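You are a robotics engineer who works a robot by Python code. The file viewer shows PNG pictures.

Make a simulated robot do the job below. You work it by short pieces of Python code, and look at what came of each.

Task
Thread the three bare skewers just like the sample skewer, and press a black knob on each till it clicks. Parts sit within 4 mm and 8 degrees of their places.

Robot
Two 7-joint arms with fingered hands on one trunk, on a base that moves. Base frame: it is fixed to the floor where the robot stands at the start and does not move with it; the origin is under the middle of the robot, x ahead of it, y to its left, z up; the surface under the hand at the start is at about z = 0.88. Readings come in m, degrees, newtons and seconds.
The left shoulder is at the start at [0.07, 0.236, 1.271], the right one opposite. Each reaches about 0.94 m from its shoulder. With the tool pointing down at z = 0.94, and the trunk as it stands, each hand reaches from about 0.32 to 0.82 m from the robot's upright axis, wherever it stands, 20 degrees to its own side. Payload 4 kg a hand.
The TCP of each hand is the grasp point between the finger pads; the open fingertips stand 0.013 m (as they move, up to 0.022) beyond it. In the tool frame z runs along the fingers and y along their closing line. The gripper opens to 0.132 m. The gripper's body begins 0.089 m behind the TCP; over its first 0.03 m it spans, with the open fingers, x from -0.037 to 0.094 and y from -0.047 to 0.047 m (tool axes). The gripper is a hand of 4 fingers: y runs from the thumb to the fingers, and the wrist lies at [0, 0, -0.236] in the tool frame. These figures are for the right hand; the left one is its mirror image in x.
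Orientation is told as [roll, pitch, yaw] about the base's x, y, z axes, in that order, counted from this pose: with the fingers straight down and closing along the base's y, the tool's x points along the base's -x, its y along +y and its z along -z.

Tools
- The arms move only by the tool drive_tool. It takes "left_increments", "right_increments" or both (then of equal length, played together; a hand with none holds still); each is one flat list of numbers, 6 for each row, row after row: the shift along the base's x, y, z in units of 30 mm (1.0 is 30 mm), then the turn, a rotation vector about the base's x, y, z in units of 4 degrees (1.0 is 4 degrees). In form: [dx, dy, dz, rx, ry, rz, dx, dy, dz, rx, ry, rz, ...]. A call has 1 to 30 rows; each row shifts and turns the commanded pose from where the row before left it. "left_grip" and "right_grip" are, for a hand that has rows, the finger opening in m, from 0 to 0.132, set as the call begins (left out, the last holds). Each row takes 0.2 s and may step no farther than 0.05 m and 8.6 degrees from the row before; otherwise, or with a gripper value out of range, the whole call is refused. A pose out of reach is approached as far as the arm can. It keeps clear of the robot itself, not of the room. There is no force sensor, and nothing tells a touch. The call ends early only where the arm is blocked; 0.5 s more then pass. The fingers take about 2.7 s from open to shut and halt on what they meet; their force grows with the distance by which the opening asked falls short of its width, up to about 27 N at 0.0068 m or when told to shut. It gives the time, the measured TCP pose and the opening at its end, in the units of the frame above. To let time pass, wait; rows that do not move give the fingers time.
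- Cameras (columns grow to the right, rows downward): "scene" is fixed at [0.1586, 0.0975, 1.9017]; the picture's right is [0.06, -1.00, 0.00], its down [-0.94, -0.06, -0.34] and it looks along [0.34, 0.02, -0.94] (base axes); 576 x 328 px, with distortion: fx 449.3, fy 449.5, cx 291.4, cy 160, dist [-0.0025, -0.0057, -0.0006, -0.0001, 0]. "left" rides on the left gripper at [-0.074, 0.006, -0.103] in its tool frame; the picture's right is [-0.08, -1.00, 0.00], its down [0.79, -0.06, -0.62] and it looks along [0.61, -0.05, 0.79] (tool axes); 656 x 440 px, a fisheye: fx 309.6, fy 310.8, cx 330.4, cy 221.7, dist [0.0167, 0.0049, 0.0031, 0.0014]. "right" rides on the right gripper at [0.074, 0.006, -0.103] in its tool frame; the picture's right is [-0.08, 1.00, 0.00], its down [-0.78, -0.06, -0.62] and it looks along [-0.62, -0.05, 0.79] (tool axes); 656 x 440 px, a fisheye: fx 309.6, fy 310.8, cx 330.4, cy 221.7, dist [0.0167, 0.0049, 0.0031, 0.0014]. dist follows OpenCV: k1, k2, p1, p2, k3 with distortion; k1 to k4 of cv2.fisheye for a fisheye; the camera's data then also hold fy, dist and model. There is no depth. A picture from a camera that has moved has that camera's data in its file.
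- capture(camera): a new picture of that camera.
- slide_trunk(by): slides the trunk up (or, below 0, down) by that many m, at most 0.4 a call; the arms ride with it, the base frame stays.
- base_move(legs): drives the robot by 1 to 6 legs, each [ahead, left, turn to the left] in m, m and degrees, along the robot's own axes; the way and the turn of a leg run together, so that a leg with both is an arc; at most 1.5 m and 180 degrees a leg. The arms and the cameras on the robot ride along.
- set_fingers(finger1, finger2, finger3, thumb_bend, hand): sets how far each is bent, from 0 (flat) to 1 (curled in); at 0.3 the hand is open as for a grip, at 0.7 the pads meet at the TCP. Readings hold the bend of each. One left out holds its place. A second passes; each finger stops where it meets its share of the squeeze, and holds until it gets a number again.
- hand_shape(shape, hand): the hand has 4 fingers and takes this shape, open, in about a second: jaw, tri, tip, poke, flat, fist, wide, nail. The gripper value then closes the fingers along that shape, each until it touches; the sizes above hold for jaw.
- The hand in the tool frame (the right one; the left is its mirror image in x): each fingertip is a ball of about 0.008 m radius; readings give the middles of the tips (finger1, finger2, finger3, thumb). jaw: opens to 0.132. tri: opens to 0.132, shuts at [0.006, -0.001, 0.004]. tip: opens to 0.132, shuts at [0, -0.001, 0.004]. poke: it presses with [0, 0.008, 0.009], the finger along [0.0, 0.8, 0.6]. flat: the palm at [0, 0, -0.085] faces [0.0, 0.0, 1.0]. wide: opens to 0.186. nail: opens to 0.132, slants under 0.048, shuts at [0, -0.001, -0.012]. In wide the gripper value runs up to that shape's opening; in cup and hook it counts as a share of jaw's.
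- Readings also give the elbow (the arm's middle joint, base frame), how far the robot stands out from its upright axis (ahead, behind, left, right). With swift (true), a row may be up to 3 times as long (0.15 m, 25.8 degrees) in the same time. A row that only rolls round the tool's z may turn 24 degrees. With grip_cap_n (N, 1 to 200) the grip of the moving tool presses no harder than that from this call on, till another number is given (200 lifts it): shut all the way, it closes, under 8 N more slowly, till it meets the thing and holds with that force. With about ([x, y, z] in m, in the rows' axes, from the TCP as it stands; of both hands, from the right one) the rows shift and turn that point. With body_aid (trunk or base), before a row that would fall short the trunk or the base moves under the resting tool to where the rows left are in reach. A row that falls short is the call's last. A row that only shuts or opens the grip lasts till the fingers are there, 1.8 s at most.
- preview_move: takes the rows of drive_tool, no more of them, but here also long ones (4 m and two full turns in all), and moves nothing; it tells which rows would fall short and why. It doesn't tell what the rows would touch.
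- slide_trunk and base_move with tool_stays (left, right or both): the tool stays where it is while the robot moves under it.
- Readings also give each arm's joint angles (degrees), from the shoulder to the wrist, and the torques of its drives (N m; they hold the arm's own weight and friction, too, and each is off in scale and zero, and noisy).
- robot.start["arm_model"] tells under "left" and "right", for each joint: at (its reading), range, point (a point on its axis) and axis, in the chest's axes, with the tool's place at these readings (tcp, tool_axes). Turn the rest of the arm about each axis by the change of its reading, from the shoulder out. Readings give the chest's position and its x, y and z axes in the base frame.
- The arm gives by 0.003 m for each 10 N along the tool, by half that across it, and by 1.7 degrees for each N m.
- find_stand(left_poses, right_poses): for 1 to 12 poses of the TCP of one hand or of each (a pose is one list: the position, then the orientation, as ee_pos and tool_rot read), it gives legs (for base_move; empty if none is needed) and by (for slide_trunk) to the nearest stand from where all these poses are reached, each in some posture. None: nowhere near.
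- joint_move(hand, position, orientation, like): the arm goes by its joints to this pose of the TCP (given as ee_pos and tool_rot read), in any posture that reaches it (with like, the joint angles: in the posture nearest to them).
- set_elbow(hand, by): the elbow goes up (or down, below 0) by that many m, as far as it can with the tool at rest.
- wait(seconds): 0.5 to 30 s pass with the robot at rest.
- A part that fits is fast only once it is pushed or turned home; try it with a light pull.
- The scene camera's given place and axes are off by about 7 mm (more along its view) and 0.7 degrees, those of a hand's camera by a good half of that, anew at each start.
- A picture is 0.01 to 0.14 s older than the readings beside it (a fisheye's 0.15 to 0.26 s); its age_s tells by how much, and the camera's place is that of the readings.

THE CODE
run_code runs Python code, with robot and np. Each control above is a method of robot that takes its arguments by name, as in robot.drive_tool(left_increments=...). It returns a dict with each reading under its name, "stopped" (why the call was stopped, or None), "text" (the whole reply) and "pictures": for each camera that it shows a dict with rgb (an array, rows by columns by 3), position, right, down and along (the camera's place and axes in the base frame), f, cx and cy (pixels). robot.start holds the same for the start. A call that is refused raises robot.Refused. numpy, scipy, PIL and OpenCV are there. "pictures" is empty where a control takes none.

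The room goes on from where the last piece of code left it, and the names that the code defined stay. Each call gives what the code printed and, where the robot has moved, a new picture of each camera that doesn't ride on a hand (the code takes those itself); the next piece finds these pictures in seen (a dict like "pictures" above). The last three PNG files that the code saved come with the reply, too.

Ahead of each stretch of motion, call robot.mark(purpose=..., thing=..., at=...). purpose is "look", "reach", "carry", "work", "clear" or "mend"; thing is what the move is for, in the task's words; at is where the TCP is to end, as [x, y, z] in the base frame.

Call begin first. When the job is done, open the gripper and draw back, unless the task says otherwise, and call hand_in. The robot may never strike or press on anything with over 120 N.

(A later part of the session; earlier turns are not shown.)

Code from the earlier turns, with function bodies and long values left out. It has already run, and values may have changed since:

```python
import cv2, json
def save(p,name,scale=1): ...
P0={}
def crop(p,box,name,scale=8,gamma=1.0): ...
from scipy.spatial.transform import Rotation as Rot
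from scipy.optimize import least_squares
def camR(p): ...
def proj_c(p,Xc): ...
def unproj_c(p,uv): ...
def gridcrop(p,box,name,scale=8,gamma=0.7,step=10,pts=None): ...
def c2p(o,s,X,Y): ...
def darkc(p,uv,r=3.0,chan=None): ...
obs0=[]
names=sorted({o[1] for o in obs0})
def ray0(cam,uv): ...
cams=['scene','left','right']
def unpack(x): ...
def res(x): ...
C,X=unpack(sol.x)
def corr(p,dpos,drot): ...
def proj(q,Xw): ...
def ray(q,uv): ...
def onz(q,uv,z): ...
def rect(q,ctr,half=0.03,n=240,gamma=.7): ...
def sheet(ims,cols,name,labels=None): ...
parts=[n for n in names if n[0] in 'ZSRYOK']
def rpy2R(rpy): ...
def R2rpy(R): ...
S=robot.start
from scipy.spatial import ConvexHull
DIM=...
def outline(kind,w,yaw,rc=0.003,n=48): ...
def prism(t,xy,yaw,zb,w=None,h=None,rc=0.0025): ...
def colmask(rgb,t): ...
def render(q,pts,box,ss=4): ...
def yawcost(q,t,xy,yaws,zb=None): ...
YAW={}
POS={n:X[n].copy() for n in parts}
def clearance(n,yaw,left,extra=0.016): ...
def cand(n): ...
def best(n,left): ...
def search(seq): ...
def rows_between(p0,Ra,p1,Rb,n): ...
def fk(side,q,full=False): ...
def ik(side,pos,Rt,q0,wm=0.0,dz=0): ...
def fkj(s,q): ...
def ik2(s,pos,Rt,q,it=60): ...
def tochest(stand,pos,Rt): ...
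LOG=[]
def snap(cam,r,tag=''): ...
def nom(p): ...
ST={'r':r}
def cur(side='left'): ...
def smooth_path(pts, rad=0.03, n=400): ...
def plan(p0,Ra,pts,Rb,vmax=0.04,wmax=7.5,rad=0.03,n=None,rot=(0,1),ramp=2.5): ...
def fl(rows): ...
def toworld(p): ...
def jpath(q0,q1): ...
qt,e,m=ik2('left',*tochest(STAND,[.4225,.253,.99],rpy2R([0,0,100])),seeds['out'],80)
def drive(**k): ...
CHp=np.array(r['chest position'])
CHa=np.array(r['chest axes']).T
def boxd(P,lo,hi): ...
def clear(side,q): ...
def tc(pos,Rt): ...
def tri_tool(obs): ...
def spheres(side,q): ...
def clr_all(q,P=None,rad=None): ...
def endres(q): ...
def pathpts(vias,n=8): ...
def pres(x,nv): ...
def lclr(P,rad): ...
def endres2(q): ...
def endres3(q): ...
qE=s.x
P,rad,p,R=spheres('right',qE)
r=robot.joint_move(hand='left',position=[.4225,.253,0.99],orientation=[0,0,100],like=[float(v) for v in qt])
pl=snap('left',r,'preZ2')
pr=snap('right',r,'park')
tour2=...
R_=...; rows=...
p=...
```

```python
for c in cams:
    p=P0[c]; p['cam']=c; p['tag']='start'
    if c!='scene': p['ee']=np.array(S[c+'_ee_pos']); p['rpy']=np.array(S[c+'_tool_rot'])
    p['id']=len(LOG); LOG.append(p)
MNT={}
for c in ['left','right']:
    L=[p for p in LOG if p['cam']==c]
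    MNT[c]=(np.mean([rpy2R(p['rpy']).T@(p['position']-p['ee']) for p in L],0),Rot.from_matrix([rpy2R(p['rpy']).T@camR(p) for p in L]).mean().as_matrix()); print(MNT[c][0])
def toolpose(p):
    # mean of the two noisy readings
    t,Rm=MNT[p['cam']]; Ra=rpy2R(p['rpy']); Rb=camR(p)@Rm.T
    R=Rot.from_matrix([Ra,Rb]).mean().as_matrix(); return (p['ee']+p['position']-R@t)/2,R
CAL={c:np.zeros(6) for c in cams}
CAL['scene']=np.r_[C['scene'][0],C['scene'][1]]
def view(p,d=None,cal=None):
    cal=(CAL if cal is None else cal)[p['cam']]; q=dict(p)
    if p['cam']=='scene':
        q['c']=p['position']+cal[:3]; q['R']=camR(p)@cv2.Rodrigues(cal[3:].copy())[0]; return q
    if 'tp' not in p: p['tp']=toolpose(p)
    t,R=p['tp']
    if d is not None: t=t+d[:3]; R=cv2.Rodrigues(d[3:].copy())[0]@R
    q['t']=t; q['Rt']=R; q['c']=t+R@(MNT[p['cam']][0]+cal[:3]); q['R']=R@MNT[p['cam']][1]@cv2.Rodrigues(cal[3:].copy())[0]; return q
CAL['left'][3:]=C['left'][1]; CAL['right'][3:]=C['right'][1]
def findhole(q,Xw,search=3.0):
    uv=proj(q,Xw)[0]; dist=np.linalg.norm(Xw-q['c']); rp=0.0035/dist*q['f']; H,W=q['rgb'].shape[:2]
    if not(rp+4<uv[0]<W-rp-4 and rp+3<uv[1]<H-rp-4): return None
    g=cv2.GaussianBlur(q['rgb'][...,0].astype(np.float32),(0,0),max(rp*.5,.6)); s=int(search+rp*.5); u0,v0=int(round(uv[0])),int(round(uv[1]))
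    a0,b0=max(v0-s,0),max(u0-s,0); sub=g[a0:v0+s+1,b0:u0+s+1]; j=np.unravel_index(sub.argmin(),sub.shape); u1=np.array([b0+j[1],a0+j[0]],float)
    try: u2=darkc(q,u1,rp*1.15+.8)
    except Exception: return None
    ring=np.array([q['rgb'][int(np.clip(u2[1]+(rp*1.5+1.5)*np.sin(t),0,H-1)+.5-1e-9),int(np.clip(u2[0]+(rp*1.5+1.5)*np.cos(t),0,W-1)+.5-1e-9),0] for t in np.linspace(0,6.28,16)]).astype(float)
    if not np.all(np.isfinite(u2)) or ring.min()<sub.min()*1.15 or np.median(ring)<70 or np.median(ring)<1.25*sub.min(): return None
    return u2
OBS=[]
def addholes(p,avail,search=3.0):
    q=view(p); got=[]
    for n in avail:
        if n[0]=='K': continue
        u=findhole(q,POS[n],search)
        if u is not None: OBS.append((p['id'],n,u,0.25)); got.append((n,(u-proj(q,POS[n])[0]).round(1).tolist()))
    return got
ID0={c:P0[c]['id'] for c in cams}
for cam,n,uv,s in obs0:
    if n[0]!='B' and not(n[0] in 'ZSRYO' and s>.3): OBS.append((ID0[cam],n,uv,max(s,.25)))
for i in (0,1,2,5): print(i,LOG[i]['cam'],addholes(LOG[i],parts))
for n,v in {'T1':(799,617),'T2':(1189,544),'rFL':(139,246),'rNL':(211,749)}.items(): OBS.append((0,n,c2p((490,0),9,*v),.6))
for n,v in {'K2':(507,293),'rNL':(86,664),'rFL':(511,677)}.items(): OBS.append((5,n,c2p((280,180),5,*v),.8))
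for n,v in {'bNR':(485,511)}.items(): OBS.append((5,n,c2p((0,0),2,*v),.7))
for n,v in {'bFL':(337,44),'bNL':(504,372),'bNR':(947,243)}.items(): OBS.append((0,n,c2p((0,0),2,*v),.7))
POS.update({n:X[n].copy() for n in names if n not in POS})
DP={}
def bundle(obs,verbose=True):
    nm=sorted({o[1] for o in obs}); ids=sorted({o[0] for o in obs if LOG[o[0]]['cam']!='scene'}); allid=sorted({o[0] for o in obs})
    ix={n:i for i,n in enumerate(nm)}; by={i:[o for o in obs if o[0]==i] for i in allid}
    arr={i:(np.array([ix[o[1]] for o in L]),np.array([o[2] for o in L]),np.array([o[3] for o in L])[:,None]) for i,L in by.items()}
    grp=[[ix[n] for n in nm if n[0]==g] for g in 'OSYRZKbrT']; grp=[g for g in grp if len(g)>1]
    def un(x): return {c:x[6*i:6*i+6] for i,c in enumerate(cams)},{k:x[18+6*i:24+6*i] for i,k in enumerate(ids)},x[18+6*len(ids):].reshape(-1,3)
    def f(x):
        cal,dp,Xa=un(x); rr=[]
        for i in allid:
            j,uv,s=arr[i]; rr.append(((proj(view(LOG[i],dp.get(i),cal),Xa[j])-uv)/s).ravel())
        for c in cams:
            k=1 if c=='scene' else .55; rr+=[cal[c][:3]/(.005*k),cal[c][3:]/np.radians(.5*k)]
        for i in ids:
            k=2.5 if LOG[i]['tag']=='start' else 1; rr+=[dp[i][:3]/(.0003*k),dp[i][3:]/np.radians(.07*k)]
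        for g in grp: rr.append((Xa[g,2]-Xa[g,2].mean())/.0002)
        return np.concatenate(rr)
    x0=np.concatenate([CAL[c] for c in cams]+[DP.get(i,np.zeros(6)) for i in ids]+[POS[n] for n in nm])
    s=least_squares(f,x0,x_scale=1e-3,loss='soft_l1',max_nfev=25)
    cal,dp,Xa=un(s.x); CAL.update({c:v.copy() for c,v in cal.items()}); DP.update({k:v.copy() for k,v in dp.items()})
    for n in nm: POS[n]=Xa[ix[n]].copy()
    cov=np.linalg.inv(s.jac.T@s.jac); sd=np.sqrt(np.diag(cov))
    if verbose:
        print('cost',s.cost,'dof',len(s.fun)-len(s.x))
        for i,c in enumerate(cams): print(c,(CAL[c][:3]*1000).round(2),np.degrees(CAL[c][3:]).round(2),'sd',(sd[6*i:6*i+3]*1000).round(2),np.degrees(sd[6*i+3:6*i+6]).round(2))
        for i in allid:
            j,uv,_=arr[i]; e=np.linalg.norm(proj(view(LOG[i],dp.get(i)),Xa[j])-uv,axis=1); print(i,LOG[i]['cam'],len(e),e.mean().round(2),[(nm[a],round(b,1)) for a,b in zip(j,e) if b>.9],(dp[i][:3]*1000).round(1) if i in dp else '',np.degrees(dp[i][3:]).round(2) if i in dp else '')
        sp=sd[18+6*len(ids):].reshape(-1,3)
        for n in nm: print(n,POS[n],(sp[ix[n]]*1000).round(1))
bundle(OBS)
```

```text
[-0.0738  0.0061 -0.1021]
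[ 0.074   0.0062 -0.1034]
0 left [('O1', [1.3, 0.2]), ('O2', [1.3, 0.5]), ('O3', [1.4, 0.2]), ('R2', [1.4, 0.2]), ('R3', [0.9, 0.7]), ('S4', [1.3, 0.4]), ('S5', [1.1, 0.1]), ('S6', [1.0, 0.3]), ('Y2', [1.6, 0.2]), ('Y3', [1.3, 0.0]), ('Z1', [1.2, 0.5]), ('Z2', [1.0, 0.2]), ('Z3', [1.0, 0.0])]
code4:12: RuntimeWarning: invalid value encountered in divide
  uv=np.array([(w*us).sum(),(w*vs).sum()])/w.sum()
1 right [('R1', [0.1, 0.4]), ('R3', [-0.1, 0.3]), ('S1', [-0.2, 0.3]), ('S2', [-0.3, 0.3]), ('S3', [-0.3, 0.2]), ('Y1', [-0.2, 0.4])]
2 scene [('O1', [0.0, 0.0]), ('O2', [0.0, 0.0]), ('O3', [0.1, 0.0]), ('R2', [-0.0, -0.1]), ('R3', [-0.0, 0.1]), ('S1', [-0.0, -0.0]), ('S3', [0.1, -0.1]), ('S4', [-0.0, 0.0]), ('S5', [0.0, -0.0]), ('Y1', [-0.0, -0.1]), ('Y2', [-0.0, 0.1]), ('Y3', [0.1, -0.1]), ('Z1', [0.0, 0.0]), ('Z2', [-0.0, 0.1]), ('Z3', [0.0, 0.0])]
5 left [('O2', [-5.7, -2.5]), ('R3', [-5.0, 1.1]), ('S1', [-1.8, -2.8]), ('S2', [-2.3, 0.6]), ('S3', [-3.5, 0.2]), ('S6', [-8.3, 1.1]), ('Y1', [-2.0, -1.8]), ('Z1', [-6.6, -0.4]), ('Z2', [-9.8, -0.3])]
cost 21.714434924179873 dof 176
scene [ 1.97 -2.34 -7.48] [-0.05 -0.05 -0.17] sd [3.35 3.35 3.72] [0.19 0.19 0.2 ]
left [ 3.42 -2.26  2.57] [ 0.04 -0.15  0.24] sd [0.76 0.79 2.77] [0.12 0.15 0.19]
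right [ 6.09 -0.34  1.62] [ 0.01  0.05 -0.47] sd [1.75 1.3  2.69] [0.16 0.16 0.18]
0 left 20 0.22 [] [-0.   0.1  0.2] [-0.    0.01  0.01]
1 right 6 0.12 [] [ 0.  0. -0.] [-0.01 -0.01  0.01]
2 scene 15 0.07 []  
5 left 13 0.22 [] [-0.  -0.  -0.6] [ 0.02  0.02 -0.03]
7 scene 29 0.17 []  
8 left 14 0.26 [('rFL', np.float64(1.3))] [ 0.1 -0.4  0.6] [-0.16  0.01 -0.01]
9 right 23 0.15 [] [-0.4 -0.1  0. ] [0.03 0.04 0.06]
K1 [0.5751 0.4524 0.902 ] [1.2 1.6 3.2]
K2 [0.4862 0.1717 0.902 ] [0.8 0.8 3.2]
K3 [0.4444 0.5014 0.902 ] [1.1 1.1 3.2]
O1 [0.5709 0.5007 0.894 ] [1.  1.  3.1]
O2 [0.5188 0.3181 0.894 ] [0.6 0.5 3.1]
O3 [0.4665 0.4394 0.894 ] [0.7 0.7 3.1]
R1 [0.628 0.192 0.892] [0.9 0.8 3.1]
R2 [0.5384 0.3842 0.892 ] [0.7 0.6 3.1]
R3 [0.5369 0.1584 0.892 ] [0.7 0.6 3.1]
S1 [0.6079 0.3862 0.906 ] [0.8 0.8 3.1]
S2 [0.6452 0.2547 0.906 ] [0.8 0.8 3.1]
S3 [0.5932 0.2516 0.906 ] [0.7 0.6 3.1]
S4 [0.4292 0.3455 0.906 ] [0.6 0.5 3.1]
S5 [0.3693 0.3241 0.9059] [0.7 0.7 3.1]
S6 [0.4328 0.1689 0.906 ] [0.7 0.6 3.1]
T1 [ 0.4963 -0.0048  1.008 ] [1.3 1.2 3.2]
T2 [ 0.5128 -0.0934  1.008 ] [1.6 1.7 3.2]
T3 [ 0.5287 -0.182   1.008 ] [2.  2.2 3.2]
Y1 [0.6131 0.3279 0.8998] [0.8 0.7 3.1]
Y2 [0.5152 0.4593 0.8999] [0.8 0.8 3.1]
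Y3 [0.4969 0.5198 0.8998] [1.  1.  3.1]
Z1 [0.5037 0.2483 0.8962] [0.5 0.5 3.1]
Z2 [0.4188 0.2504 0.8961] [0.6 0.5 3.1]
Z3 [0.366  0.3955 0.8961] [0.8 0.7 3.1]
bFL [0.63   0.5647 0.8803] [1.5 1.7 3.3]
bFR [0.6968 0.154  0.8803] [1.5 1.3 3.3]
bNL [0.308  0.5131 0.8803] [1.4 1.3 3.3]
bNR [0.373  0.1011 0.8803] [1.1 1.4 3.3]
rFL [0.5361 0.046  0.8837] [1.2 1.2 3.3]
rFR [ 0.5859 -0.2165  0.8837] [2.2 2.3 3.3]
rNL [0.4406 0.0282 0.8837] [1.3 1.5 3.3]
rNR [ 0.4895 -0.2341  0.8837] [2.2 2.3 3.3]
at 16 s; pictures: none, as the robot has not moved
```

```python
def toolcam(cam='left',cal=None):
    cal=CAL[cam] if cal is None else cal; q=dict(P0[cam]); q['c']=MNT[cam][0]+cal[:3]; q['R']=MNT[cam][1]@cv2.Rodrigues(cal[3:].copy())[0]; return q
def ballpts(q,ctr,rad,n=40):
    d=np.array(ctr)-q['c']; D=np.linalg.norm(d); d/=D; a=np.cross(d,[1,0,0]); a/=np.linalg.norm(a); b=np.cross(d,a); s=rad/D
    t=np.linspace(0,2*np.pi,n,endpoint=False)
    return proj(q,q['c']+(np.sqrt(1-s*s)*d+s*(np.outer(np.cos(t),a)+np.outer(np.sin(t),b))))
qt_=toolcam(); ims=[]
for p in (LOG[0],LOG[5]):
    for tip in ([0,.074,.0048],[0,-.0758,.0042]):
        pts=ballpts(qt_,tip,.008); c=pts.mean(0).astype(int)
        ims.append(np.array(gridcrop(p,(c[0]-30,c[1]-30,c[0]+30,c[1]+30),None,10,.6,10,pts)))
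sheet(ims,2,'a.png')
```

```text
at 16 s; pictures: a.png
```

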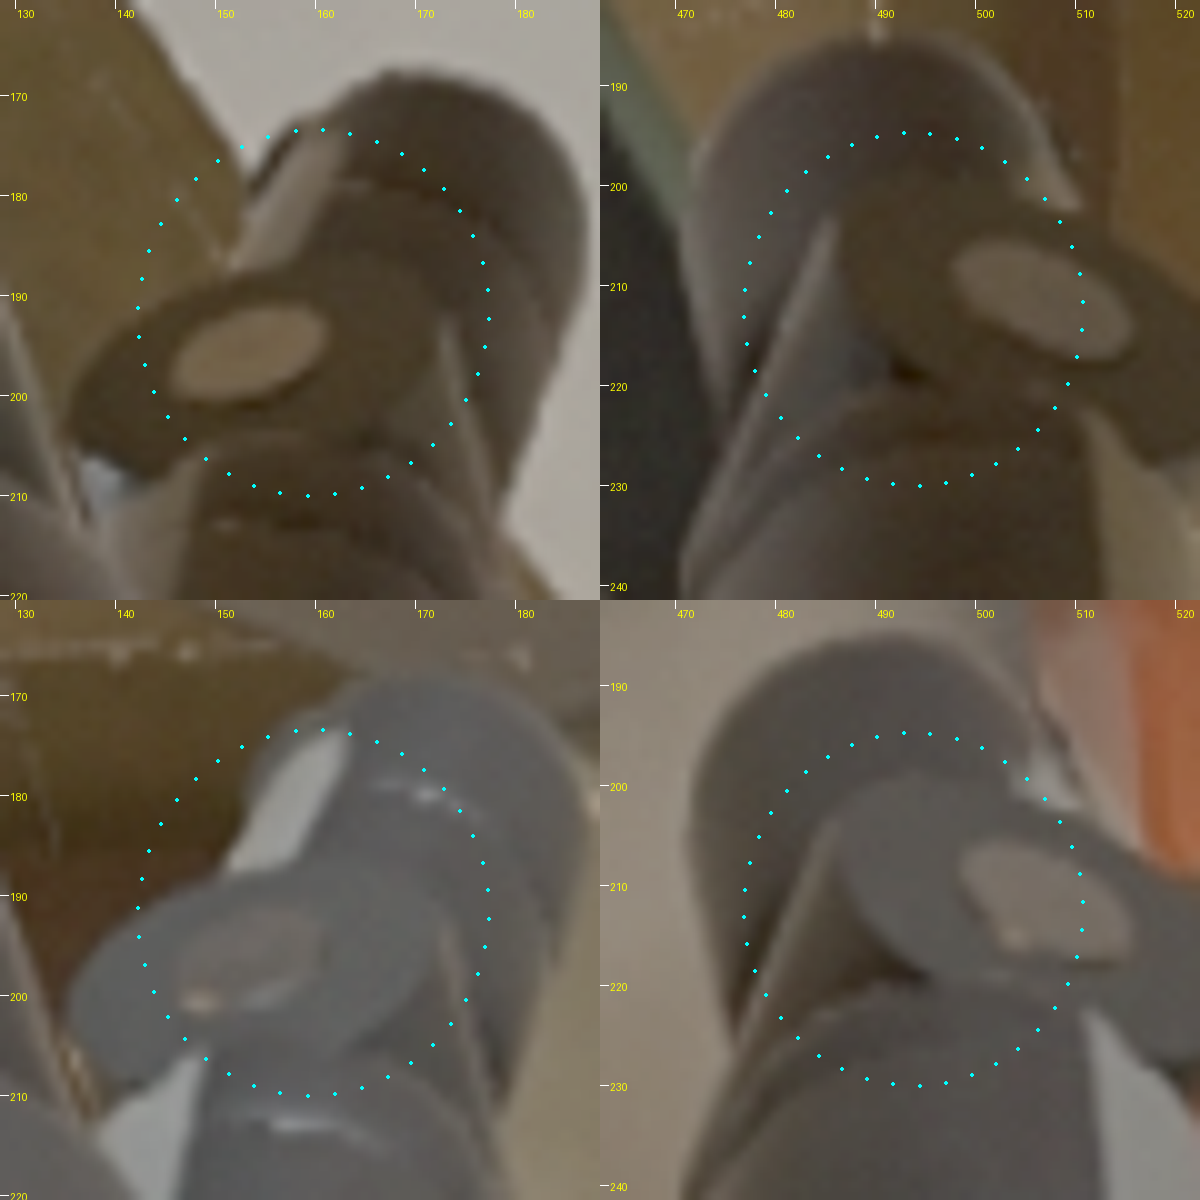

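```python
from scipy.ndimage import map_coordinates, gaussian_filter1d
def edge_refine(rgb,pts,nrm,s=2.0):
    a=rgb.astype(float); t=np.arange(-s,s+.01,.125); out=[]
    for p,n in zip(pts,nrm):
        prof=np.stack([map_coordinates(a[...,c],[p[1]+t*n[1],p[0]+t*n[0]],order=3,mode='nearest') for c in range(3)],1)
        g=np.linalg.norm(gaussian_filter1d(prof,3,axis=0,order=1,mode='nearest'),axis=1); k=g.argmax(); w=np.clip(g-.6*g[k],0,None)*(np.abs(t-t[k])<1.2)
        out.append(p+n*(w*t).sum()/w.sum())
    return np.array(out)
f2=np.array([(130+(x-15)/10,170+(y-95)/10) for x,y in [(385,70),(420,67),(460,74),(500,90),(540,120),(570,160),(586,205),(588,245)]])
th=np.array([(470+(x-675)/10,190+(y-685)/10) for x,y in [(688,820),(695,765),(720,715),(765,670),(820,642),(880,633),(935,643),(985,675)]])
def nrm(p,c): d=p-np.array(c); return d/np.linalg.norm(d,axis=1,keepdims=True)
f2=edge_refine(LOG[0]['rgb'],f2,nrm(f2,(169,185))); th=edge_refine(LOG[5]['rgb'],th,nrm(th,(490,204)))
for e in (f2,th):
    d=unproj_c(P0['left'],e); v=np.linalg.lstsq(d,np.ones(len(d)),rcond=None)[0]; ang=np.arccos(1/np.linalg.norm(v)); print(proj_c(P0['left'],v),np.degrees(ang),np.sin(ang)*.151)
def fres(x):
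    cal=CAL['left'].copy(); cal[:3]=x[:3]; q=toolcam('left',cal); rr=[]
    for e,tip,rad in ((f2,np.array([0,.0739,.0048]),x[3]),(th,np.array([0,-.0756,.0042]),x[4])):
        d=unproj_c(q,e)@q['R'].T; v=tip-q['c']; rr+=list((np.linalg.norm(np.cross(d,v),axis=1)-rad)/.0003)
    rr+=list((x[:2]-CAL['left'][:2])/.0008)+[(x[3]-.008)/.0007,(x[4]-.0088)/.001]
    return rr
s=least_squares(fres,[0,0,0,.008,.009],x_scale=1e-3); print(s.x*1000,s.cost,np.sqrt(np.diag(np.linalg.inv(s.jac.T@s.jac)))*1000)
```

```text
[[170.3301 185.3339]] 3.13720039666009 0.008263795248398865
[[489.9116 204.0696]] 3.3609642368720256 0.008852564728713808
[ 2.6612 -0.4044 -4.8113  7.8446  9.3158] 4.492765951154936 [0.1763 0.1763 0.5572 0.324  0.2845]
at 16 s; pictures: none, as the robot has not moved
```

```python
TIPOBS=[(f2,np.array([0,.0739,.0048]),0),(th,np.array([0,-.0756,.0042]),1)]
TIPR=np.array([.008,.009])
def bundle(obs,verbose=True,show=None):
    nm=sorted({o[1] for o in obs}); ids=sorted({o[0] for o in obs if LOG[o[0]]['cam']!='scene'}); allid=sorted({o[0] for o in obs})
    ix={n:i for i,n in enumerate(nm)}; by={i:[o for o in obs if o[0]==i] for i in allid}
    arr={i:(np.array([ix[o[1]] for o in L]),np.array([o[2] for o in L]),np.array([o[3] for o in L])[:,None]) for i,L in by.items()}
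    grp=[[ix[n] for n in nm if n[0]==g] for g in 'OSYRZKbrT']; grp=[g for g in grp if len(g)>1]; nt=len(TIPOBS); o0=20+3*nt
    def un(x): return {c:x[6*i:6*i+6] for i,c in enumerate(cams)},{k:x[o0+6*i:o0+6+6*i] for i,k in enumerate(ids)},x[o0+6*len(ids):].reshape(-1,3)
    dirs=[unproj_c(P0['left'],e) for e,_,_ in TIPOBS]
    def f(x):
        cal,dp,Xa=un(x); rr=[]
        for i in allid:
            j,uv,s=arr[i]; rr.append(((proj(view(LOG[i],dp.get(i),cal),Xa[j])-uv)/s).ravel())
        for c in cams:
            k=1 if c=='scene' else .55; rr+=[cal[c][:3]/(.005*k),cal[c][3:]/np.radians(.5*k)]
        for i in ids:
            k=2.5 if LOG[i]['tag']=='start' else 1; rr+=[dp[i][:3]/(.0003*k),dp[i][3:]/np.radians(.07*k)]
        for g in grp: rr.append((Xa[g,2]-Xa[g,2].mean())/.0002)
        q=toolcam('left',cal['left'])
        for k,(e,tip,w) in enumerate(TIPOBS):
            dt=x[20+3*k:23+3*k]; rr+=[(np.linalg.norm(np.cross(dirs[k]@q['R'].T,tip+dt-q['c']),axis=1)-x[18+w])/.00015,dt/.0003]
        rr.append((x[18:20]-[.008,.0088])/.0007)
        return np.concatenate(rr)
    x0=np.concatenate([CAL[c] for c in cams]+[TIPR,np.zeros(3*nt)]+[DP.get(i,np.zeros(6)) for i in ids]+[POS[n] for n in nm])
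    s=least_squares(f,x0,x_scale=1e-3,loss='soft_l1',max_nfev=40)
    cal,dp,Xa=un(s.x); CAL.update({c:v.copy() for c,v in cal.items()}); DP.update({k:v.copy() for k,v in dp.items()}); TIPR[:]=s.x[18:20]
    for n in nm: POS[n]=Xa[ix[n]].copy()
    sd=np.sqrt(np.diag(np.linalg.inv(s.jac.T@s.jac)))
    if verbose:
        print('cost',s.cost,'dof',len(s.fun)-len(s.x),'tips',(s.x[18:o0]*1000).round(2))
        for i,c in enumerate(cams): print(c,(CAL[c][:3]*1000).round(2),np.degrees(CAL[c][3:]).round(2),'sd',(sd[6*i:6*i+3]*1000).round(2),np.degrees(sd[6*i+3:6*i+6]).round(2))
        for i in allid:
            j,uv,_=arr[i]; e=np.linalg.norm(proj(view(LOG[i],dp.get(i)),Xa[j])-uv,axis=1); print(i,LOG[i]['cam'],len(e),e.mean().round(2),[(nm[a],round(float(b),1)) for a,b in zip(j,e) if b>.9],(dp[i][:3]*1000).round(1) if i in dp else '',np.degrees(dp[i][3:]).round(2) if i in dp else '')
        sp=sd[o0+6*len(ids):].reshape(-1,3)
        for n in nm:
            if show is None or n[0] in show or n in show: print(n,POS[n],(sp[ix[n]]*1000).round(1))
for n in POS: POS[n][2]+=.007
CAL['left'][2]-=.007; CAL['right'][2]-=.007; CAL['scene'][2]+=.007
bundle(OBS)
```

```text
cost 26.70919109162486 dof 192 tips [ 8.37  9.    0.09 -0.4   0.09 -0.03 -0.08 -0.04]
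scene [ 1.34 -0.29 -2.06] [-0.07  0.03  0.11] sd [3.21 3.05 2.45] [0.18 0.17 0.16]
left [ 2.46 -1.   -4.13] [-0.13 -0.2   0.57] sd [0.47 0.55 0.6 ] [0.11 0.13 0.14]
right [ 8.29  0.08 -4.8 ] [ 0.04 -0.08 -0.28] sd [1.58 1.2  1.42] [0.16 0.15 0.16]
0 left 20 0.18 [] [-0.2 -0.   0.2] [-0.02  0.06  0.01]
1 right 6 0.11 [] [-0. -0. -0.] [-0.02  0.    0.01]
2 scene 15 0.08 []  
5 left 13 0.24 [] [ 0.2  0.1 -0.3] [ 0.03  0.05 -0.02]
7 scene 29 0.18 []  
8 left 14 0.28 [('rFL', 1.3)] [-0.  -0.9  0.6] [-0.14 -0.01 -0.02]
9 right 23 0.15 [] [-0.2  0.   0.4] [0.05 0.02 0.01]
K1 [0.5748 0.4516 0.91  ] [1.2 1.5 1.3]
K2 [0.4847 0.1722 0.91  ] [0.7 0.7 1.3]
K3 [0.4447 0.5013 0.91  ] [1.  0.9 1.3]
O1 [0.5709 0.4999 0.9019] [0.9 0.8 1.2]
O2 [0.518  0.3181 0.9019] [0.5 0.4 1.2]
O3 [0.4664 0.4394 0.9019] [0.7 0.6 1.2]
R1 [0.6262 0.1917 0.9001] [0.8 0.7 1.2]
R2 [0.5379 0.3839 0.9001] [0.6 0.6 1.2]
R3 [0.5352 0.1586 0.9001] [0.6 0.6 1.1]
S1 [0.607  0.3855 0.914 ] [0.8 0.7 1.1]
S2 [0.6438 0.2541 0.9141] [0.7 0.7 1.1]
S3 [0.5919 0.2513 0.914 ] [0.6 0.6 1.1]
S4 [0.4288 0.346  0.914 ] [0.5 0.5 1.1]
S5 [0.3689 0.3249 0.914 ] [0.6 0.5 1.1]
S6 [0.4314 0.1697 0.914 ] [0.5 0.6 1.1]
T1 [ 0.4941 -0.0038  1.0162] [1.  1.1 1.5]
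T2 [ 0.5101 -0.0922  1.0162] [1.3 1.5 1.5]
T3 [ 0.5253 -0.1804  1.0162] [1.6 1.9 1.5]
Y1 [0.6121 0.3273 0.9078] [0.7 0.6 1.2]
Y2 [0.5152 0.4589 0.9078] [0.7 0.7 1.2]
Y3 [0.4972 0.5194 0.9078] [0.9 0.8 1.2]
Z1 [0.5026 0.2485 0.9041] [0.5 0.4 1.1]
Z2 [0.4178 0.251  0.9041] [0.5 0.5 1.2]
Z3 [0.3659 0.3962 0.9041] [0.7 0.6 1.2]
bFL [0.6299 0.563  0.8887] [1.4 1.6 1.6]
bFR [0.6944 0.1534 0.8887] [1.4 1.2 1.6]
bNL [0.3089 0.5136 0.8887] [1.3 1.1 1.6]
bNR [0.3714 0.1025 0.8887] [0.9 1.2 1.6]
rFL [0.5339 0.0465 0.8921] [1.  1.  1.5]
rFR [ 0.5821 -0.2151  0.8922] [1.8 1.9 1.6]
rNL [0.4384 0.0292 0.8922] [1.1 1.4 1.5]
rNR [ 0.486  -0.2321  0.8922] [1.8 2.  1.6]
at 16 s; pictures: none, as the robot has not moved
```

```python
CMD={'p':np.array([.4225,.253,.99]),'R':rpy2R([0,0,100])}
HIST=[]
def go(pts,yaw=None,grip=None,cap=None,check=True,Rb=None,pad=0,**kw):
    pts=[np.array(p,float) for p in (pts if np.ndim(pts)==2 else [pts])]
    if Rb is None: Rb=CMD['R'] if yaw is None else rpy2R([0,0,yaw])
    rows=plan(CMD['p'],CMD['R'],pts,Rb,**kw)
    if pad: rows=np.r_[rows,np.zeros((pad,6))]
    if check:
        t=robot.preview_move(left_increments=fl(rows))['text']
        if not t.startswith('every row'): raise RuntimeError(t)
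    k=dict(left_increments=fl(rows))
    if grip is not None: k['left_grip']=float(grip)
    if cap is not None: k['grip_cap_n']=float(cap)
    r=drive(**k); CMD['p']=pts[-1].copy(); CMD['R']=Rb
    e=np.array(r['left_ee_pos'])-CMD['p']; er=Rot.from_matrix(rpy2R(r['left_tool_rot'])@Rb.T).as_rotvec(degrees=True)
    HIST.append((CMD['p'].copy(),e,er,r))
    print(f"t={r['time']} n={len(rows)} ee={r['left_ee_pos']} err={(e*1000).round(1)} rot={er.round(1)} w={r['left_grip_width']} q={r['left_joint angles']}")
    if r['stopped']:
        CMD['p']=np.array(r['left_ee_pos']); CMD['R']=rpy2R(r['left_tool_rot']); raise RuntimeError(r['text'])
    return r
def shot(tag): return snap('left',ST['r'],tag)
robot.mark(purpose='reach',thing='zucchini slice',at=[0.418,0.251,0.903])
r=go([*POS['Z2'][:2],0.932],100,grip=0.058,vmax=.012,pad=1)
print(r['left_fingertips'])
p=shot('hoverZ2'); save(p,'a.png',2)
LEFT=list(parts); print(addholes(p,LEFT))
```

```text
t=18.3 n=9 ee=[0.4192, 0.2506, 0.9325] err=[ 1.4 -0.4  0.5] rot=[-0.1 -0.  -0.2] w=0.0581 q=[77.1, 73.2, -112.0, 121.5, -61.5, -20.6, -22.3]
[[-0.0225, 0.099, -0.0081], [0.0004, 0.0355, 0.0055], [0.023, 0.0991, -0.0091], [-0.0002, -0.0413, 0.0039]]
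[('O2', [0.9, -1.6]), ('R1', [0.8, -1.1]), ('R3', [1.2, -1.5]), ('S2', [0.6, -1.3]), ('S3', [1.0, -1.8]), ('S6', [1.8, -2.0]), ('Y1', [0.6, -1.5]), ('Z1', [0.2, -0.3]), ('Z2', [2.1, -2.3])]
at 18 s; pictures: scene, a.png
```

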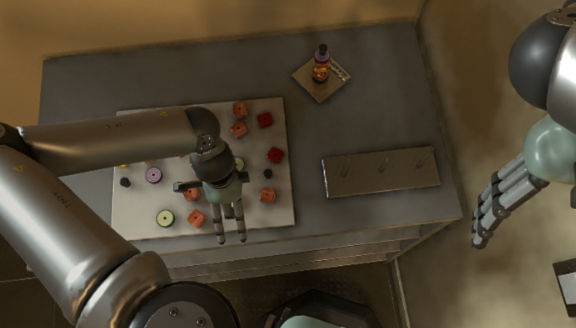

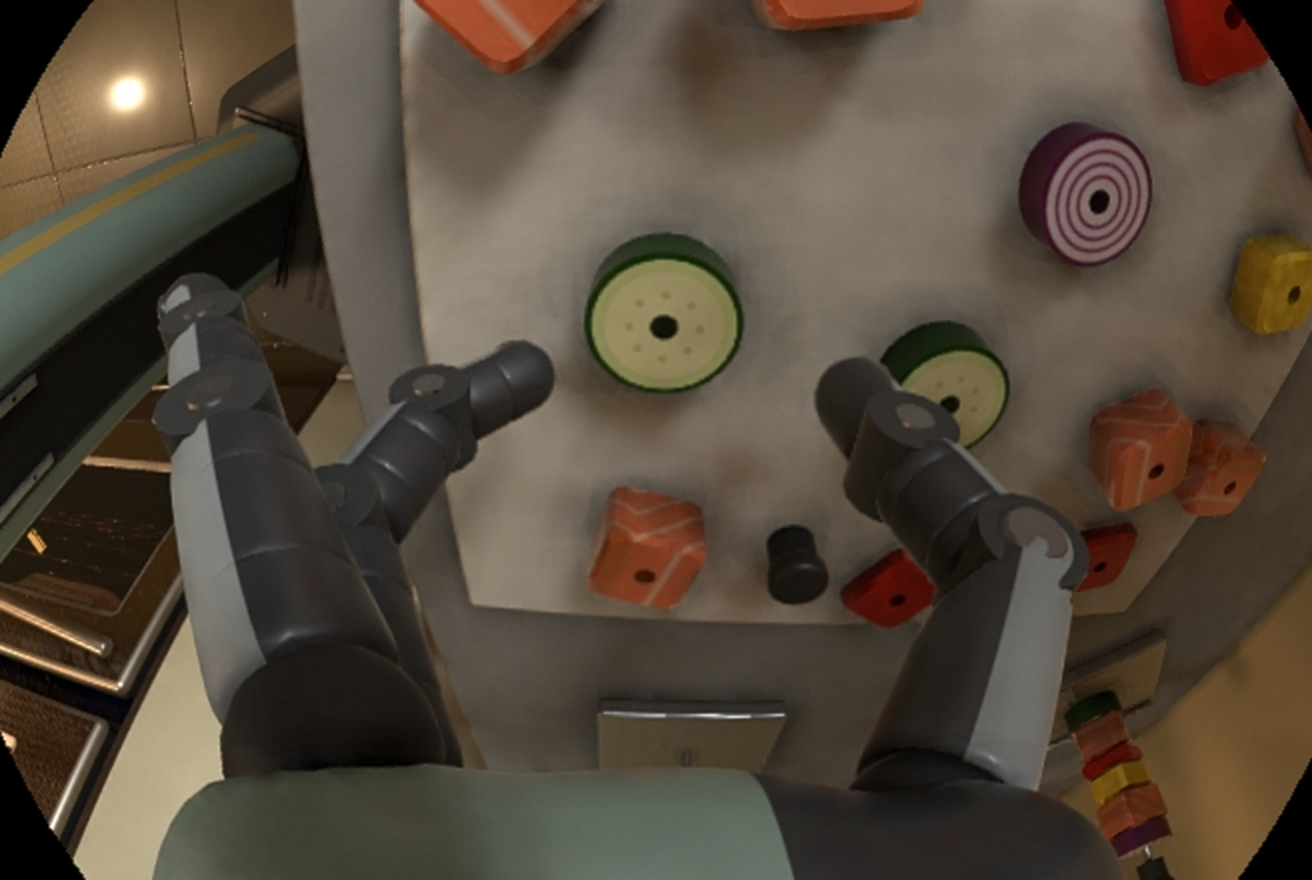

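```python
OBS[:]=[o for o in OBS if not(o[0]==p['id'] and o[1]=='Z1')]
qt_=toolcam()
def tipedge(p,k,angs):
    tip=p['tips'][k]; w=0 if k==1 else 1; pts=ballpts(qt_,tip,TIPR[w],72); c=proj(qt_,tip)[0]; n_=nrm(pts,c); a=np.degrees(np.arctan2(-n_[:,1],n_[:,0]))%360
    sel=((a-angs[0])%360<(angs[1]-angs[0])%360); return edge_refine(p['rgb'],pts[sel][::3],n_[sel][::3],3.5),tip,w
e1=tipedge(p,1,(310,110)); e2=tipedge(p,3,(70,200))
TIPOBS+= [e1,e2]
bundle(OBS,show=['Z','T','b','r','R','K'])
def fitprism(q,t,x0,fix=(),iters=3,s0=3.0,mask=None,dbg=None):
    # x = x,y,yaw,ztop,h,w ; silhouette edges
    x=np.array(x0,float); free=[i for i in range(6) if i not in fix]
    def hull(x):
        uv=proj(q,prism(t,x[:2],x[2],x[3]-x[4],x[5],x[4])); return uv[ConvexHull(uv).vertices]
    for it in range(iters):
        h=hull(x); hh=np.r_[h,h[:1]]; s=np.r_[0,np.cumsum(np.linalg.norm(np.diff(hh,axis=0),axis=1))]; ss=np.linspace(0,s[-1],70,endpoint=False)
        f=lambda a:np.stack([np.interp(a%s[-1],s,hh[:,i]) for i in (0,1)],1)
        pts=f(ss); tg=f(ss+1)-f(ss-1); n_=np.c_[tg[:,1],-tg[:,0]]; n_/=np.linalg.norm(n_,axis=1,keepdims=True)
        if mask is not None: k=mask(pts); pts=pts[k]; n_=n_[k]
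        E=edge_refine(q['rgb'],pts,n_,s0 if it==0 else 1.8)
        def rs(y):
            z=x.copy(); z[free]=y; eq=ConvexHull(hull(z)).equations; return (E@eq[:,:2].T+eq[:,2]).max(1)
        so=least_squares(rs,x[free],x_scale=np.array([1e-3,1e-3,3,1e-3,1e-3,1e-3])[free],loss='cauchy',f_scale=.4,diff_step=1e-5); x[free]=so.x
    if dbg is not None: dbg.append(E)
    return x,np.median(np.abs(so.fun))
for i,n in [(p['id'],'Z2'),(5,'Z2'),(5,'Z1'),(p['id'],'O2'),(5,'O2'),(p['id'],'S6'),(5,'S6'),(5,'R3'),(5,'Y1')]:
    q=view(LOG[i],DP[i]); t=n[0]
    x,e=fitprism(q,t,[*POS[n][:2],YAW[n],POS[n][2],DIM[t][2],DIM[t][1]],fix=(0,1,3)+((2,) if t in 'ZO' else ()))
    print(i,n,x,'bottom',round(x[3]-x[4],4),round(e,2))
```

```text
cost 68.84409920152306 dof 228 tips [ 7.85  9.15 -0.08 -0.08  0.08  0.09  0.32  0.11  0.08 -0.34  0.   -0.   -0.73 -0.13]
scene [ 0.78 -0.95 -0.62] [-0.05 -0.02 -0.02] sd [3.1  3.02 2.18] [0.17 0.17 0.15]
left [ 2.51 -0.09 -4.34] [-0.12 -0.13  0.43] sd [0.38 0.47 0.54] [0.1  0.12 0.12]
right [ 7.5   0.15 -4.8 ] [ 0.04 -0.   -0.36] sd [1.53 1.13 1.34] [0.16 0.14 0.15]
0 left 20 0.18 [] [-0.2 -0.   0.2] [-0.02  0.07 -0.  ]
1 right 6 0.12 [] [ 0. -0. -0.] [-0.02  0.    0.01]
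2 scene 15 0.08 []  
5 left 13 0.23 [] [ 1.   0.8 -1. ] [ 0.06  0.03 -0.01]
7 scene 29 0.18 []  
8 left 14 0.27 [('rFL', 1.3)] [-0.2 -0.8  0.4] [-0.13  0.02 -0.04]
9 right 23 0.16 [] [-0.3  0.   0.3] [0.04 0.03 0.04]
10 left 8 0.06 [] [-0.1 -0.2  0.1] [-0.01  0.02 -0.01]
K1 [0.5748 0.453  0.909 ] [1.1 1.5 1.1]
K2 [0.4851 0.1726 0.909 ] [0.7 0.7 1.1]
K3 [0.4443 0.5026 0.909 ] [0.9 0.8 1.1]
R1 [0.6269 0.1924 0.8992] [0.7 0.7 0.8]
R2 [0.5379 0.385  0.8991] [0.6 0.5 0.8]
R3 [0.5358 0.1591 0.8991] [0.5 0.5 0.8]
T1 [ 0.4949 -0.0039  1.0153] [0.9 1.  1.4]
T2 [ 0.5112 -0.0924  1.0153] [1.2 1.4 1.4]
T3 [ 0.5267 -0.1808  1.0153] [1.5 1.8 1.4]
Z1 [0.5028 0.2491 0.9031] [0.4 0.5 0.8]
Z2 [0.4178 0.2515 0.9031] [0.4 0.5 0.8]
Z3 [0.3654 0.3969 0.903 ] [0.6 0.5 0.8]
bFL [0.6298 0.5648 0.8876] [1.3 1.5 1.4]
bFR [0.6954 0.1543 0.8876] [1.3 1.2 1.4]
bNL [0.3079 0.5146 0.8876] [1.2 0.9 1.4]
bNR [0.3717 0.1025 0.8876] [0.8 1.2 1.4]
rFL [0.5347 0.0468 0.891 ] [0.9 1.  1.3]
rFR [ 0.5836 -0.2154  0.891 ] [1.7 1.8 1.3]
rNL [0.439  0.0292 0.891 ] [1.  1.3 1.3]
rNR [ 0.4874 -0.2327  0.891 ] [1.6 1.8 1.3]
10 Z2 [0.4178 0.2515 0.     0.9031 0.0144 0.0396] bottom 0.8886 0.12
5 Z2 [0.4178 0.2515 0.     0.9031 0.0212 0.0365] bottom 0.8819 0.27
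5 Z1 [0.5028 0.2491 0.     0.9031 0.0181 0.0365] bottom 0.8849 0.15
10 O2 [0.5181 0.3189 0.     0.9008 0.0148 0.035 ] bottom 0.886 0.22
5 O2 [0.5181 0.3189 0.     0.9008 0.0163 0.0348] bottom 0.8845 0.16
10 S6 [ 0.4317  0.17   87.2673  0.9129  0.0236  0.0316] bottom 0.8894 0.5
5 S6 [ 0.4317  0.17   86.1859  0.9129  0.0239  0.0314] bottom 0.889 0.42
5 R3 [ 0.5358  0.1591 66.398   0.8991  0.0103  0.0334] bottom 0.8888 0.27
5 Y1 [ 0.6125  0.3285 25.13    0.9068  0.0177  0.0288] bottom 0.8891 0.26
at 18 s; pictures: none, as the robot has not moved
```

```python
ZB=0.8889
DIM={'Z':('c',0.040,0.014),'O':('c',0.038,0.012),'R':('s',0.0335,0.010),'S':('s',0.031,0.024),'Y':('s',0.0285,0.018),'K':('c',0.0205,0.020)}
def intool(q,Xw): return q['Rt'].T@(np.array(Xw)-q['t'])
q=view(p,DP[p['id']]); print(intool(q,POS['Z2']),q['t'])
ey=CMD['R'][:,1]
tgt=np.r_[POS['Z2'][:2]+0.002*ey[:2],ZB+.0135+.0012]
r=go(CMD['p']+tgt-q['t'],vmax=.012)
r=drive(left_increments=[0]*6,left_grip=0.0,grip_cap_n=10)
print(r['time'],r['left_ee_pos'],r['left_grip_width'],r['left_fingertips'],r['left_bend'])
p=shot('gripZ2'); save(p,'a.png',2)
```

```text
[-0.0005  0.0003  0.0301] [0.4182 0.251  0.9331]
t=19.6 n=4 ee=[0.4125, 0.2508, 0.9014] err=[-2.9 -0.3 -1.1] rot=[0.1 0.  0. ] w=0.0572 q=[74.2, 70.8, -114.7, 118.0, -55.8, -22.3, -24.6]
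20.5 [0.4125, 0.2504, 0.9014] 0.0404 [[-0.0221, 0.104, -0.0128], [0.0009, 0.0287, 0.0048], [0.0233, 0.1031, -0.0124], [-0.0004, -0.0299, 0.0046]] [0.01, 0.58, 0.01, 0.58]
at 20 s; pictures: scene, a.png
```

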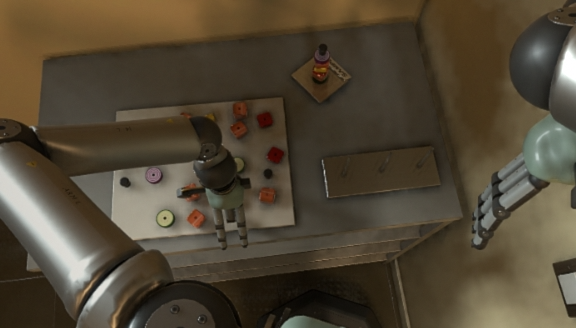

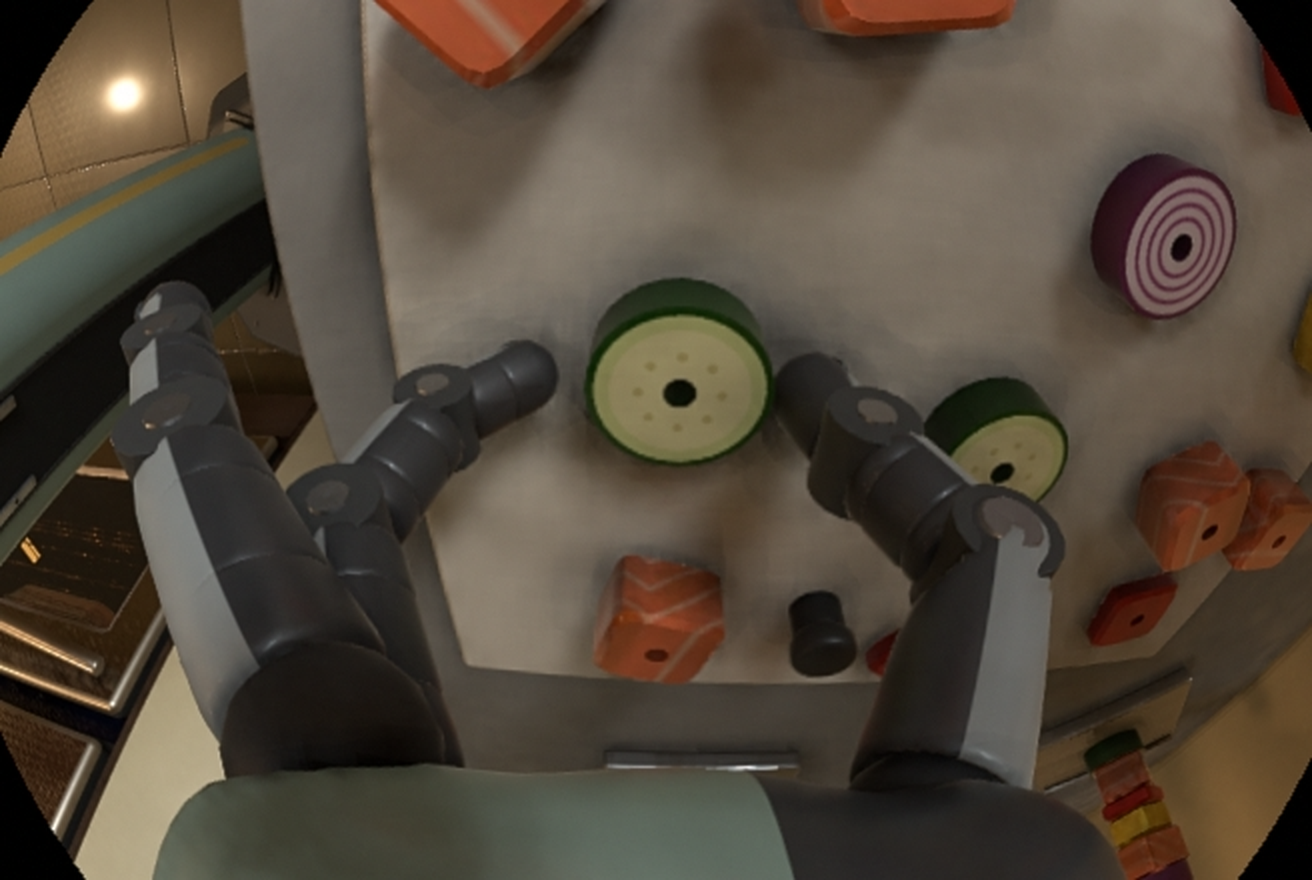

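```python
print(p['position'],p['age_s'])
p2=shot('gripZ2b'); print(p2['position'],p2['age_s']); save(p2,'a.png',2)
print(r['text'])
for i in (5,10): print(LOG[i]['age_s'])
```

```text
[0.395  0.3227 1.0044] 0.197
[0.395  0.3227 1.0044] 0.197
time: 20.5
left_ee_pos: [0.4125, 0.2504, 0.9014]
left_tool_rot: [0.1, 0.1, 99.8]
left_grip_width: 0.0404
left_shape: tip
left_bend: [0.01, 0.58, 0.01, 0.58]
left_fingertips: [[-0.0221, 0.104, -0.0128], [0.0009, 0.0287, 0.0048], [0.0233, 0.1031, -0.0124], [-0.0004, -0.0299, 0.0046]]
left_joint angles: [74.2, 70.8, -114.7, 118.0, -55.8, -22.3, -24.6]
left_joint torques: [9.98, 4.97, 8.54, 3.76, 0.21, -0.1, 0.05]
left_elbow: [0.3279, 0.4736, 1.3694]
right_ee_pos: [0.2658, -0.1843, 1.4111]
right_tool_rot: [-18.7, 31.9, -18.7]
right_grip_width: 0.1318
right_shape: jaw
right_bend: [0.3, 0.3, 0.3, 0.3]
right_fingertips: [[0.0225, 0.0739, 0.0052], [0.0, 0.0737, 0.0049], [-0.0231, 0.074, 0.005], [-0.0001, -0.0746, 0.0042]]
right_joint angles: [166.3, -8.2, -139.2, 108.0, -71.8, 95.8, 58.0]
right_joint torques: [12.54, 10.99, -0.94, -5.47, -0.41, 0.51, -0.03]
right_elbow: [0.1283, -0.2154, 1.7458]
left joints allow a turn about the tool's z of: [150.0, -200.0]
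trunk travel left (down, up): [-0.9, 0.04]
robot x, y, heading: [-0.0031, -0.014, -14.2]
stands out: [0.49, 0.288, 0.633, 0.298]
chest position: [0.0027, -0.0127, 1.4213]
chest axes: [[0.97, -0.2432, -0.0023], [0.2432, 0.97, -0.0016], [0.0026, 0.001, 1.0]]
0.196
0.22
at 20 s; pictures: a.png
```

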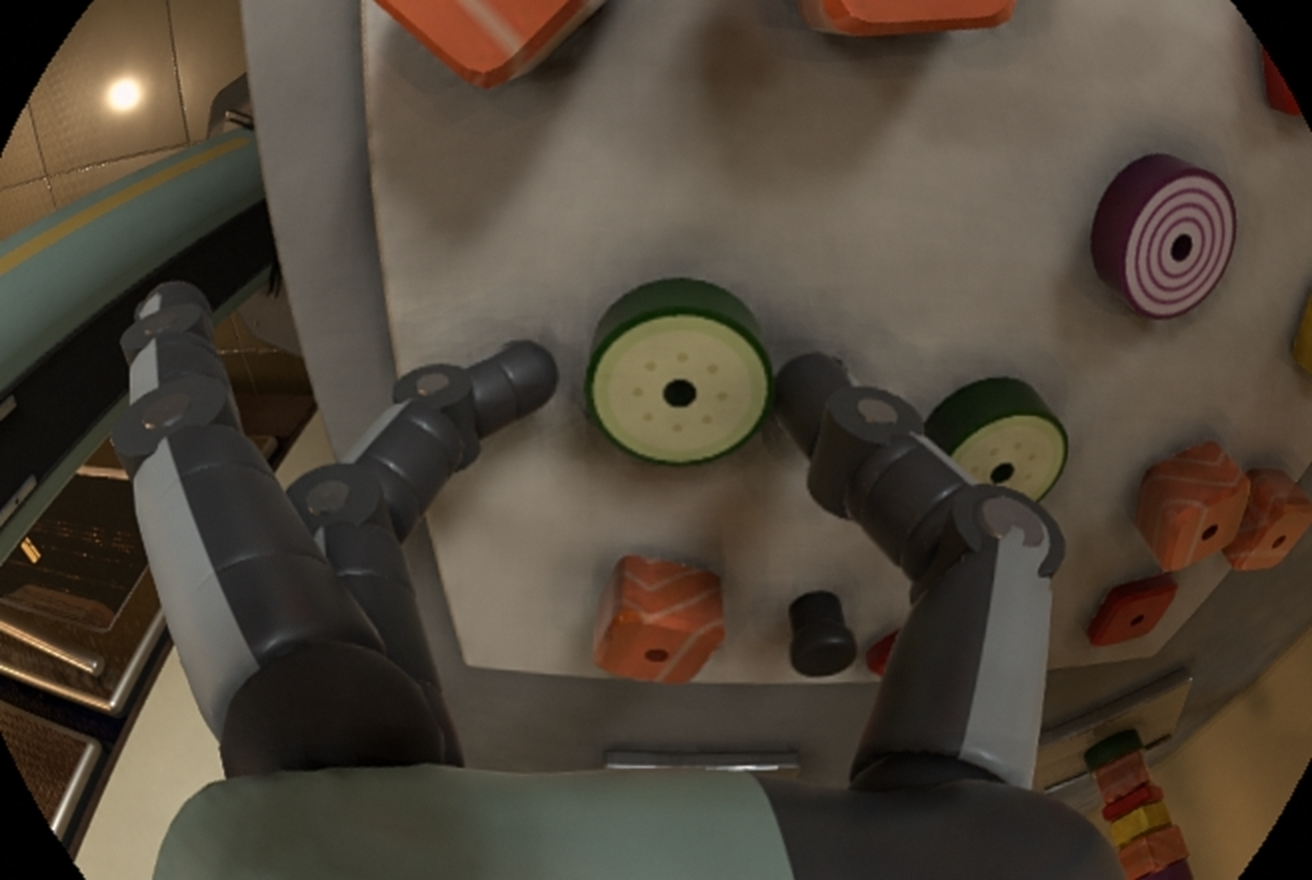

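```python
def wait(s=.5):
    r=robot.wait(seconds=s); ST['r']=r
    e=np.array(r['left_ee_pos'])-CMD['p']; er=Rot.from_matrix(rpy2R(r['left_tool_rot'])@CMD['R'].T).as_rotvec(degrees=True)
    print(f"wait t={r['time']} ee={r['left_ee_pos']} err={(e*1000).round(1)} rot={er.round(1)} w={r['left_grip_width']} q={r['left_joint angles']}"); return r
r=wait(); print(r['left_fingertips'],r['left_joint torques'])
p=shot('gripZ2c'); save(p,'a.png',2)
q=view(p)
for n in ['O2','S6','Z2','R1','S3']:
    u=findhole(q,POS[n],6); print(n,None if u is None else (u-proj(q,POS[n])[0]).round(1))
```

```text
wait t=21.0 ee=[0.413, 0.2506, 0.9012] err=[-2.4 -0.5 -1.3] rot=[-0.1 -0.  -0.1] w=0.0363 q=[74.2, 70.8, -114.7, 118.0, -55.8, -22.3, -24.6]
[[-0.0232, 0.0994, -0.0098], [-0.0011, 0.0257, 0.0053], [0.0228, 0.0999, -0.0111], [0.0004, -0.0282, 0.0035]] [9.91, 3.64, 8.19, 3.98, 0.15, 0.15, -0.03]
O2 [-2.8 -4.1]
S6 [-0.8 -4.1]
Z2 [-13.1  -5.8]
R1 [-0.6 -2.6]
S3 [-1.2 -3.3]
at 21 s; pictures: scene, a.png
```

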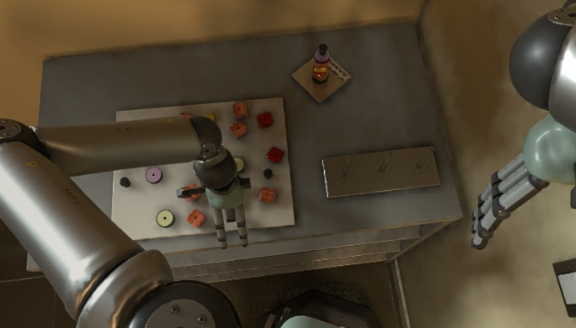

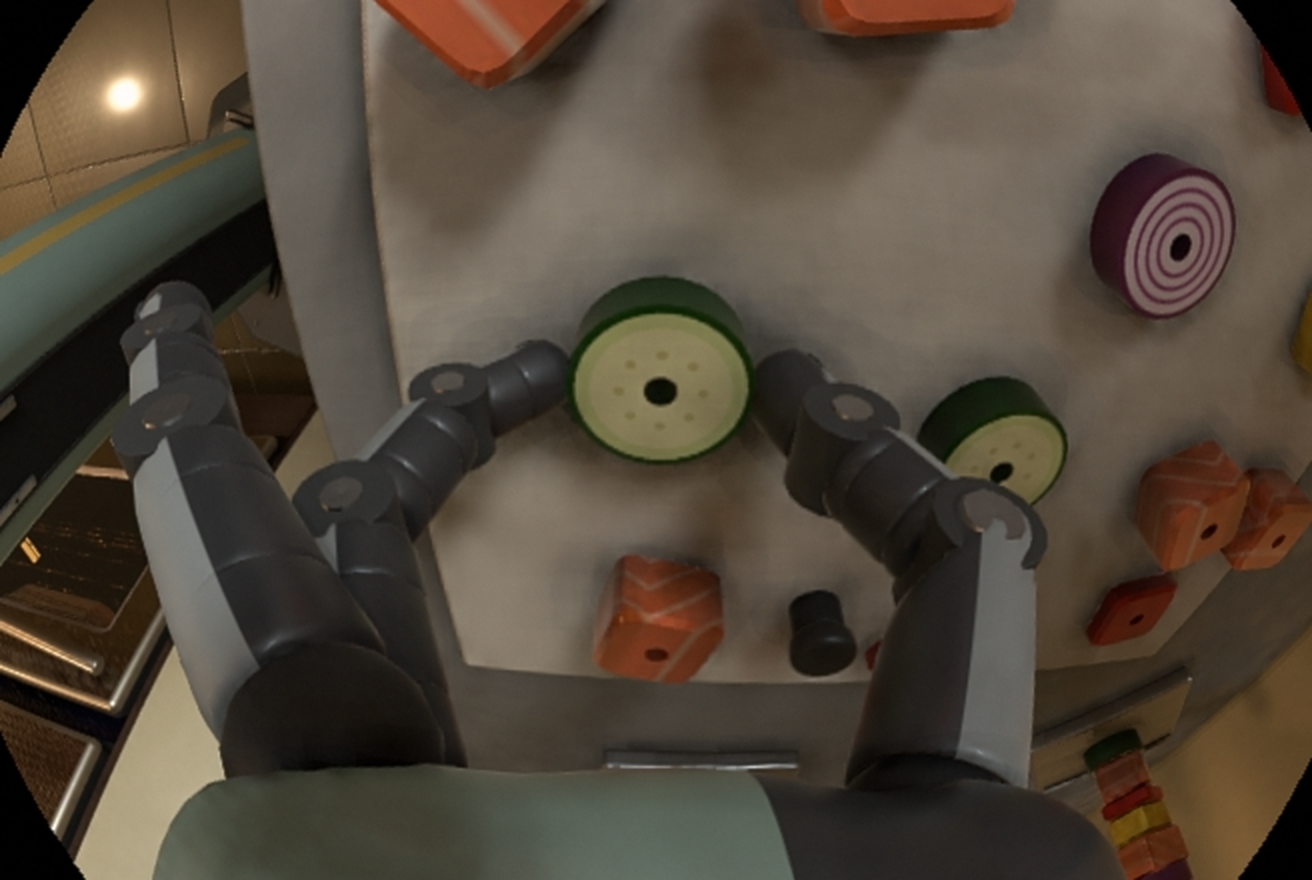

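```python
LEFT.remove('Z2')
print(addholes(p,['O2','S6','R1','S3','S2'],6))
import inspect
def pnp(p,avail,search=5,prior=.003):
    q=view(p); U=[];W=[];N=[]
    for n in avail:
        if n[0]=='K': continue
        u=findhole(q,POS[n],search)
        if u is not None: U.append(u);W.append(POS[n]);N.append(n)
    U=np.array(U);W=np.array(W)
    s=least_squares(lambda d:np.r_[((proj(view(p,d),W)-U)/.25).ravel(),d[:3]/prior,d[3:]/np.radians(.1)],np.zeros(6),x_scale=1e-3,loss='soft_l1')
    return s.x,N,np.abs(s.fun[:-6]).max()*.25
d,N,e=pnp(p,['O2','S6','R1','S3','S2']); print(d[:3]*1000,np.degrees(d[3:]),N,e)
for i in (5,10,p['id']): print(i,LOG[i]['ee'],LOG[i]['tp'][0],R2rpy(LOG[i]['tp'][1]))
for h in HIST: print(h[3]['chest position'],h[3]['chest axes'],h[3]['left_elbow'],h[3]['left_joint torques'])
def fkw(r,side='left'):
    p_,R_,_,_=fkj(side,np.array(r[side+'_joint angles'])); return CHa@p_+CHp
for h in HIST: print(fkw(h[3]),h[3]['left_ee_pos'])
```

```text
[('O2', [-2.8, -4.1]), ('S6', [-0.8, -4.1]), ('R1', [-0.6, -2.6]), ('S3', [-1.2, -3.3])]
[ 0.7225 -0.8784  2.1362] [ 0.0078  0.0539 -0.0261] ['O2', 'S6', 'R1', 'S3'] 0.11726801599070313
5 [0.4225 0.2526 0.9905] [0.4224 0.2524 0.9907] [-0.1047  0.1218 99.8801]
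10 [0.4192 0.2506 0.9325] [0.4183 0.2512 0.933 ] [-0.0547  0.0323 99.8466]
13 [0.413  0.2506 0.9012] [0.4136 0.2509 0.9016] [-0.0689  0.0012 99.918 ]
[0.002, -0.011, 1.4189] [[0.97, -0.2431, -0.0024], [0.2431, 0.97, -0.0018], [0.0027, 0.0011, 1.0]] [0.3229, 0.4825, 1.3816] [10.56, 3.56, 9.13, 3.77, 0.15, 0.15, 0.04]
[0.0025, -0.0125, 1.4213] [[0.97, -0.2431, -0.0021], [0.2431, 0.97, -0.0018], [0.0025, 0.0012, 1.0]] [0.3279, 0.4736, 1.3694] [9.96, 2.79, 7.84, 3.96, 0.25, 0.27, 0.02]
[0.4142 0.2504 0.9346] [0.4192, 0.2506, 0.9325]
[0.4111 0.2495 0.9033] [0.4125, 0.2508, 0.9014]
at 21 s; pictures: none, as the robot has not moved
```

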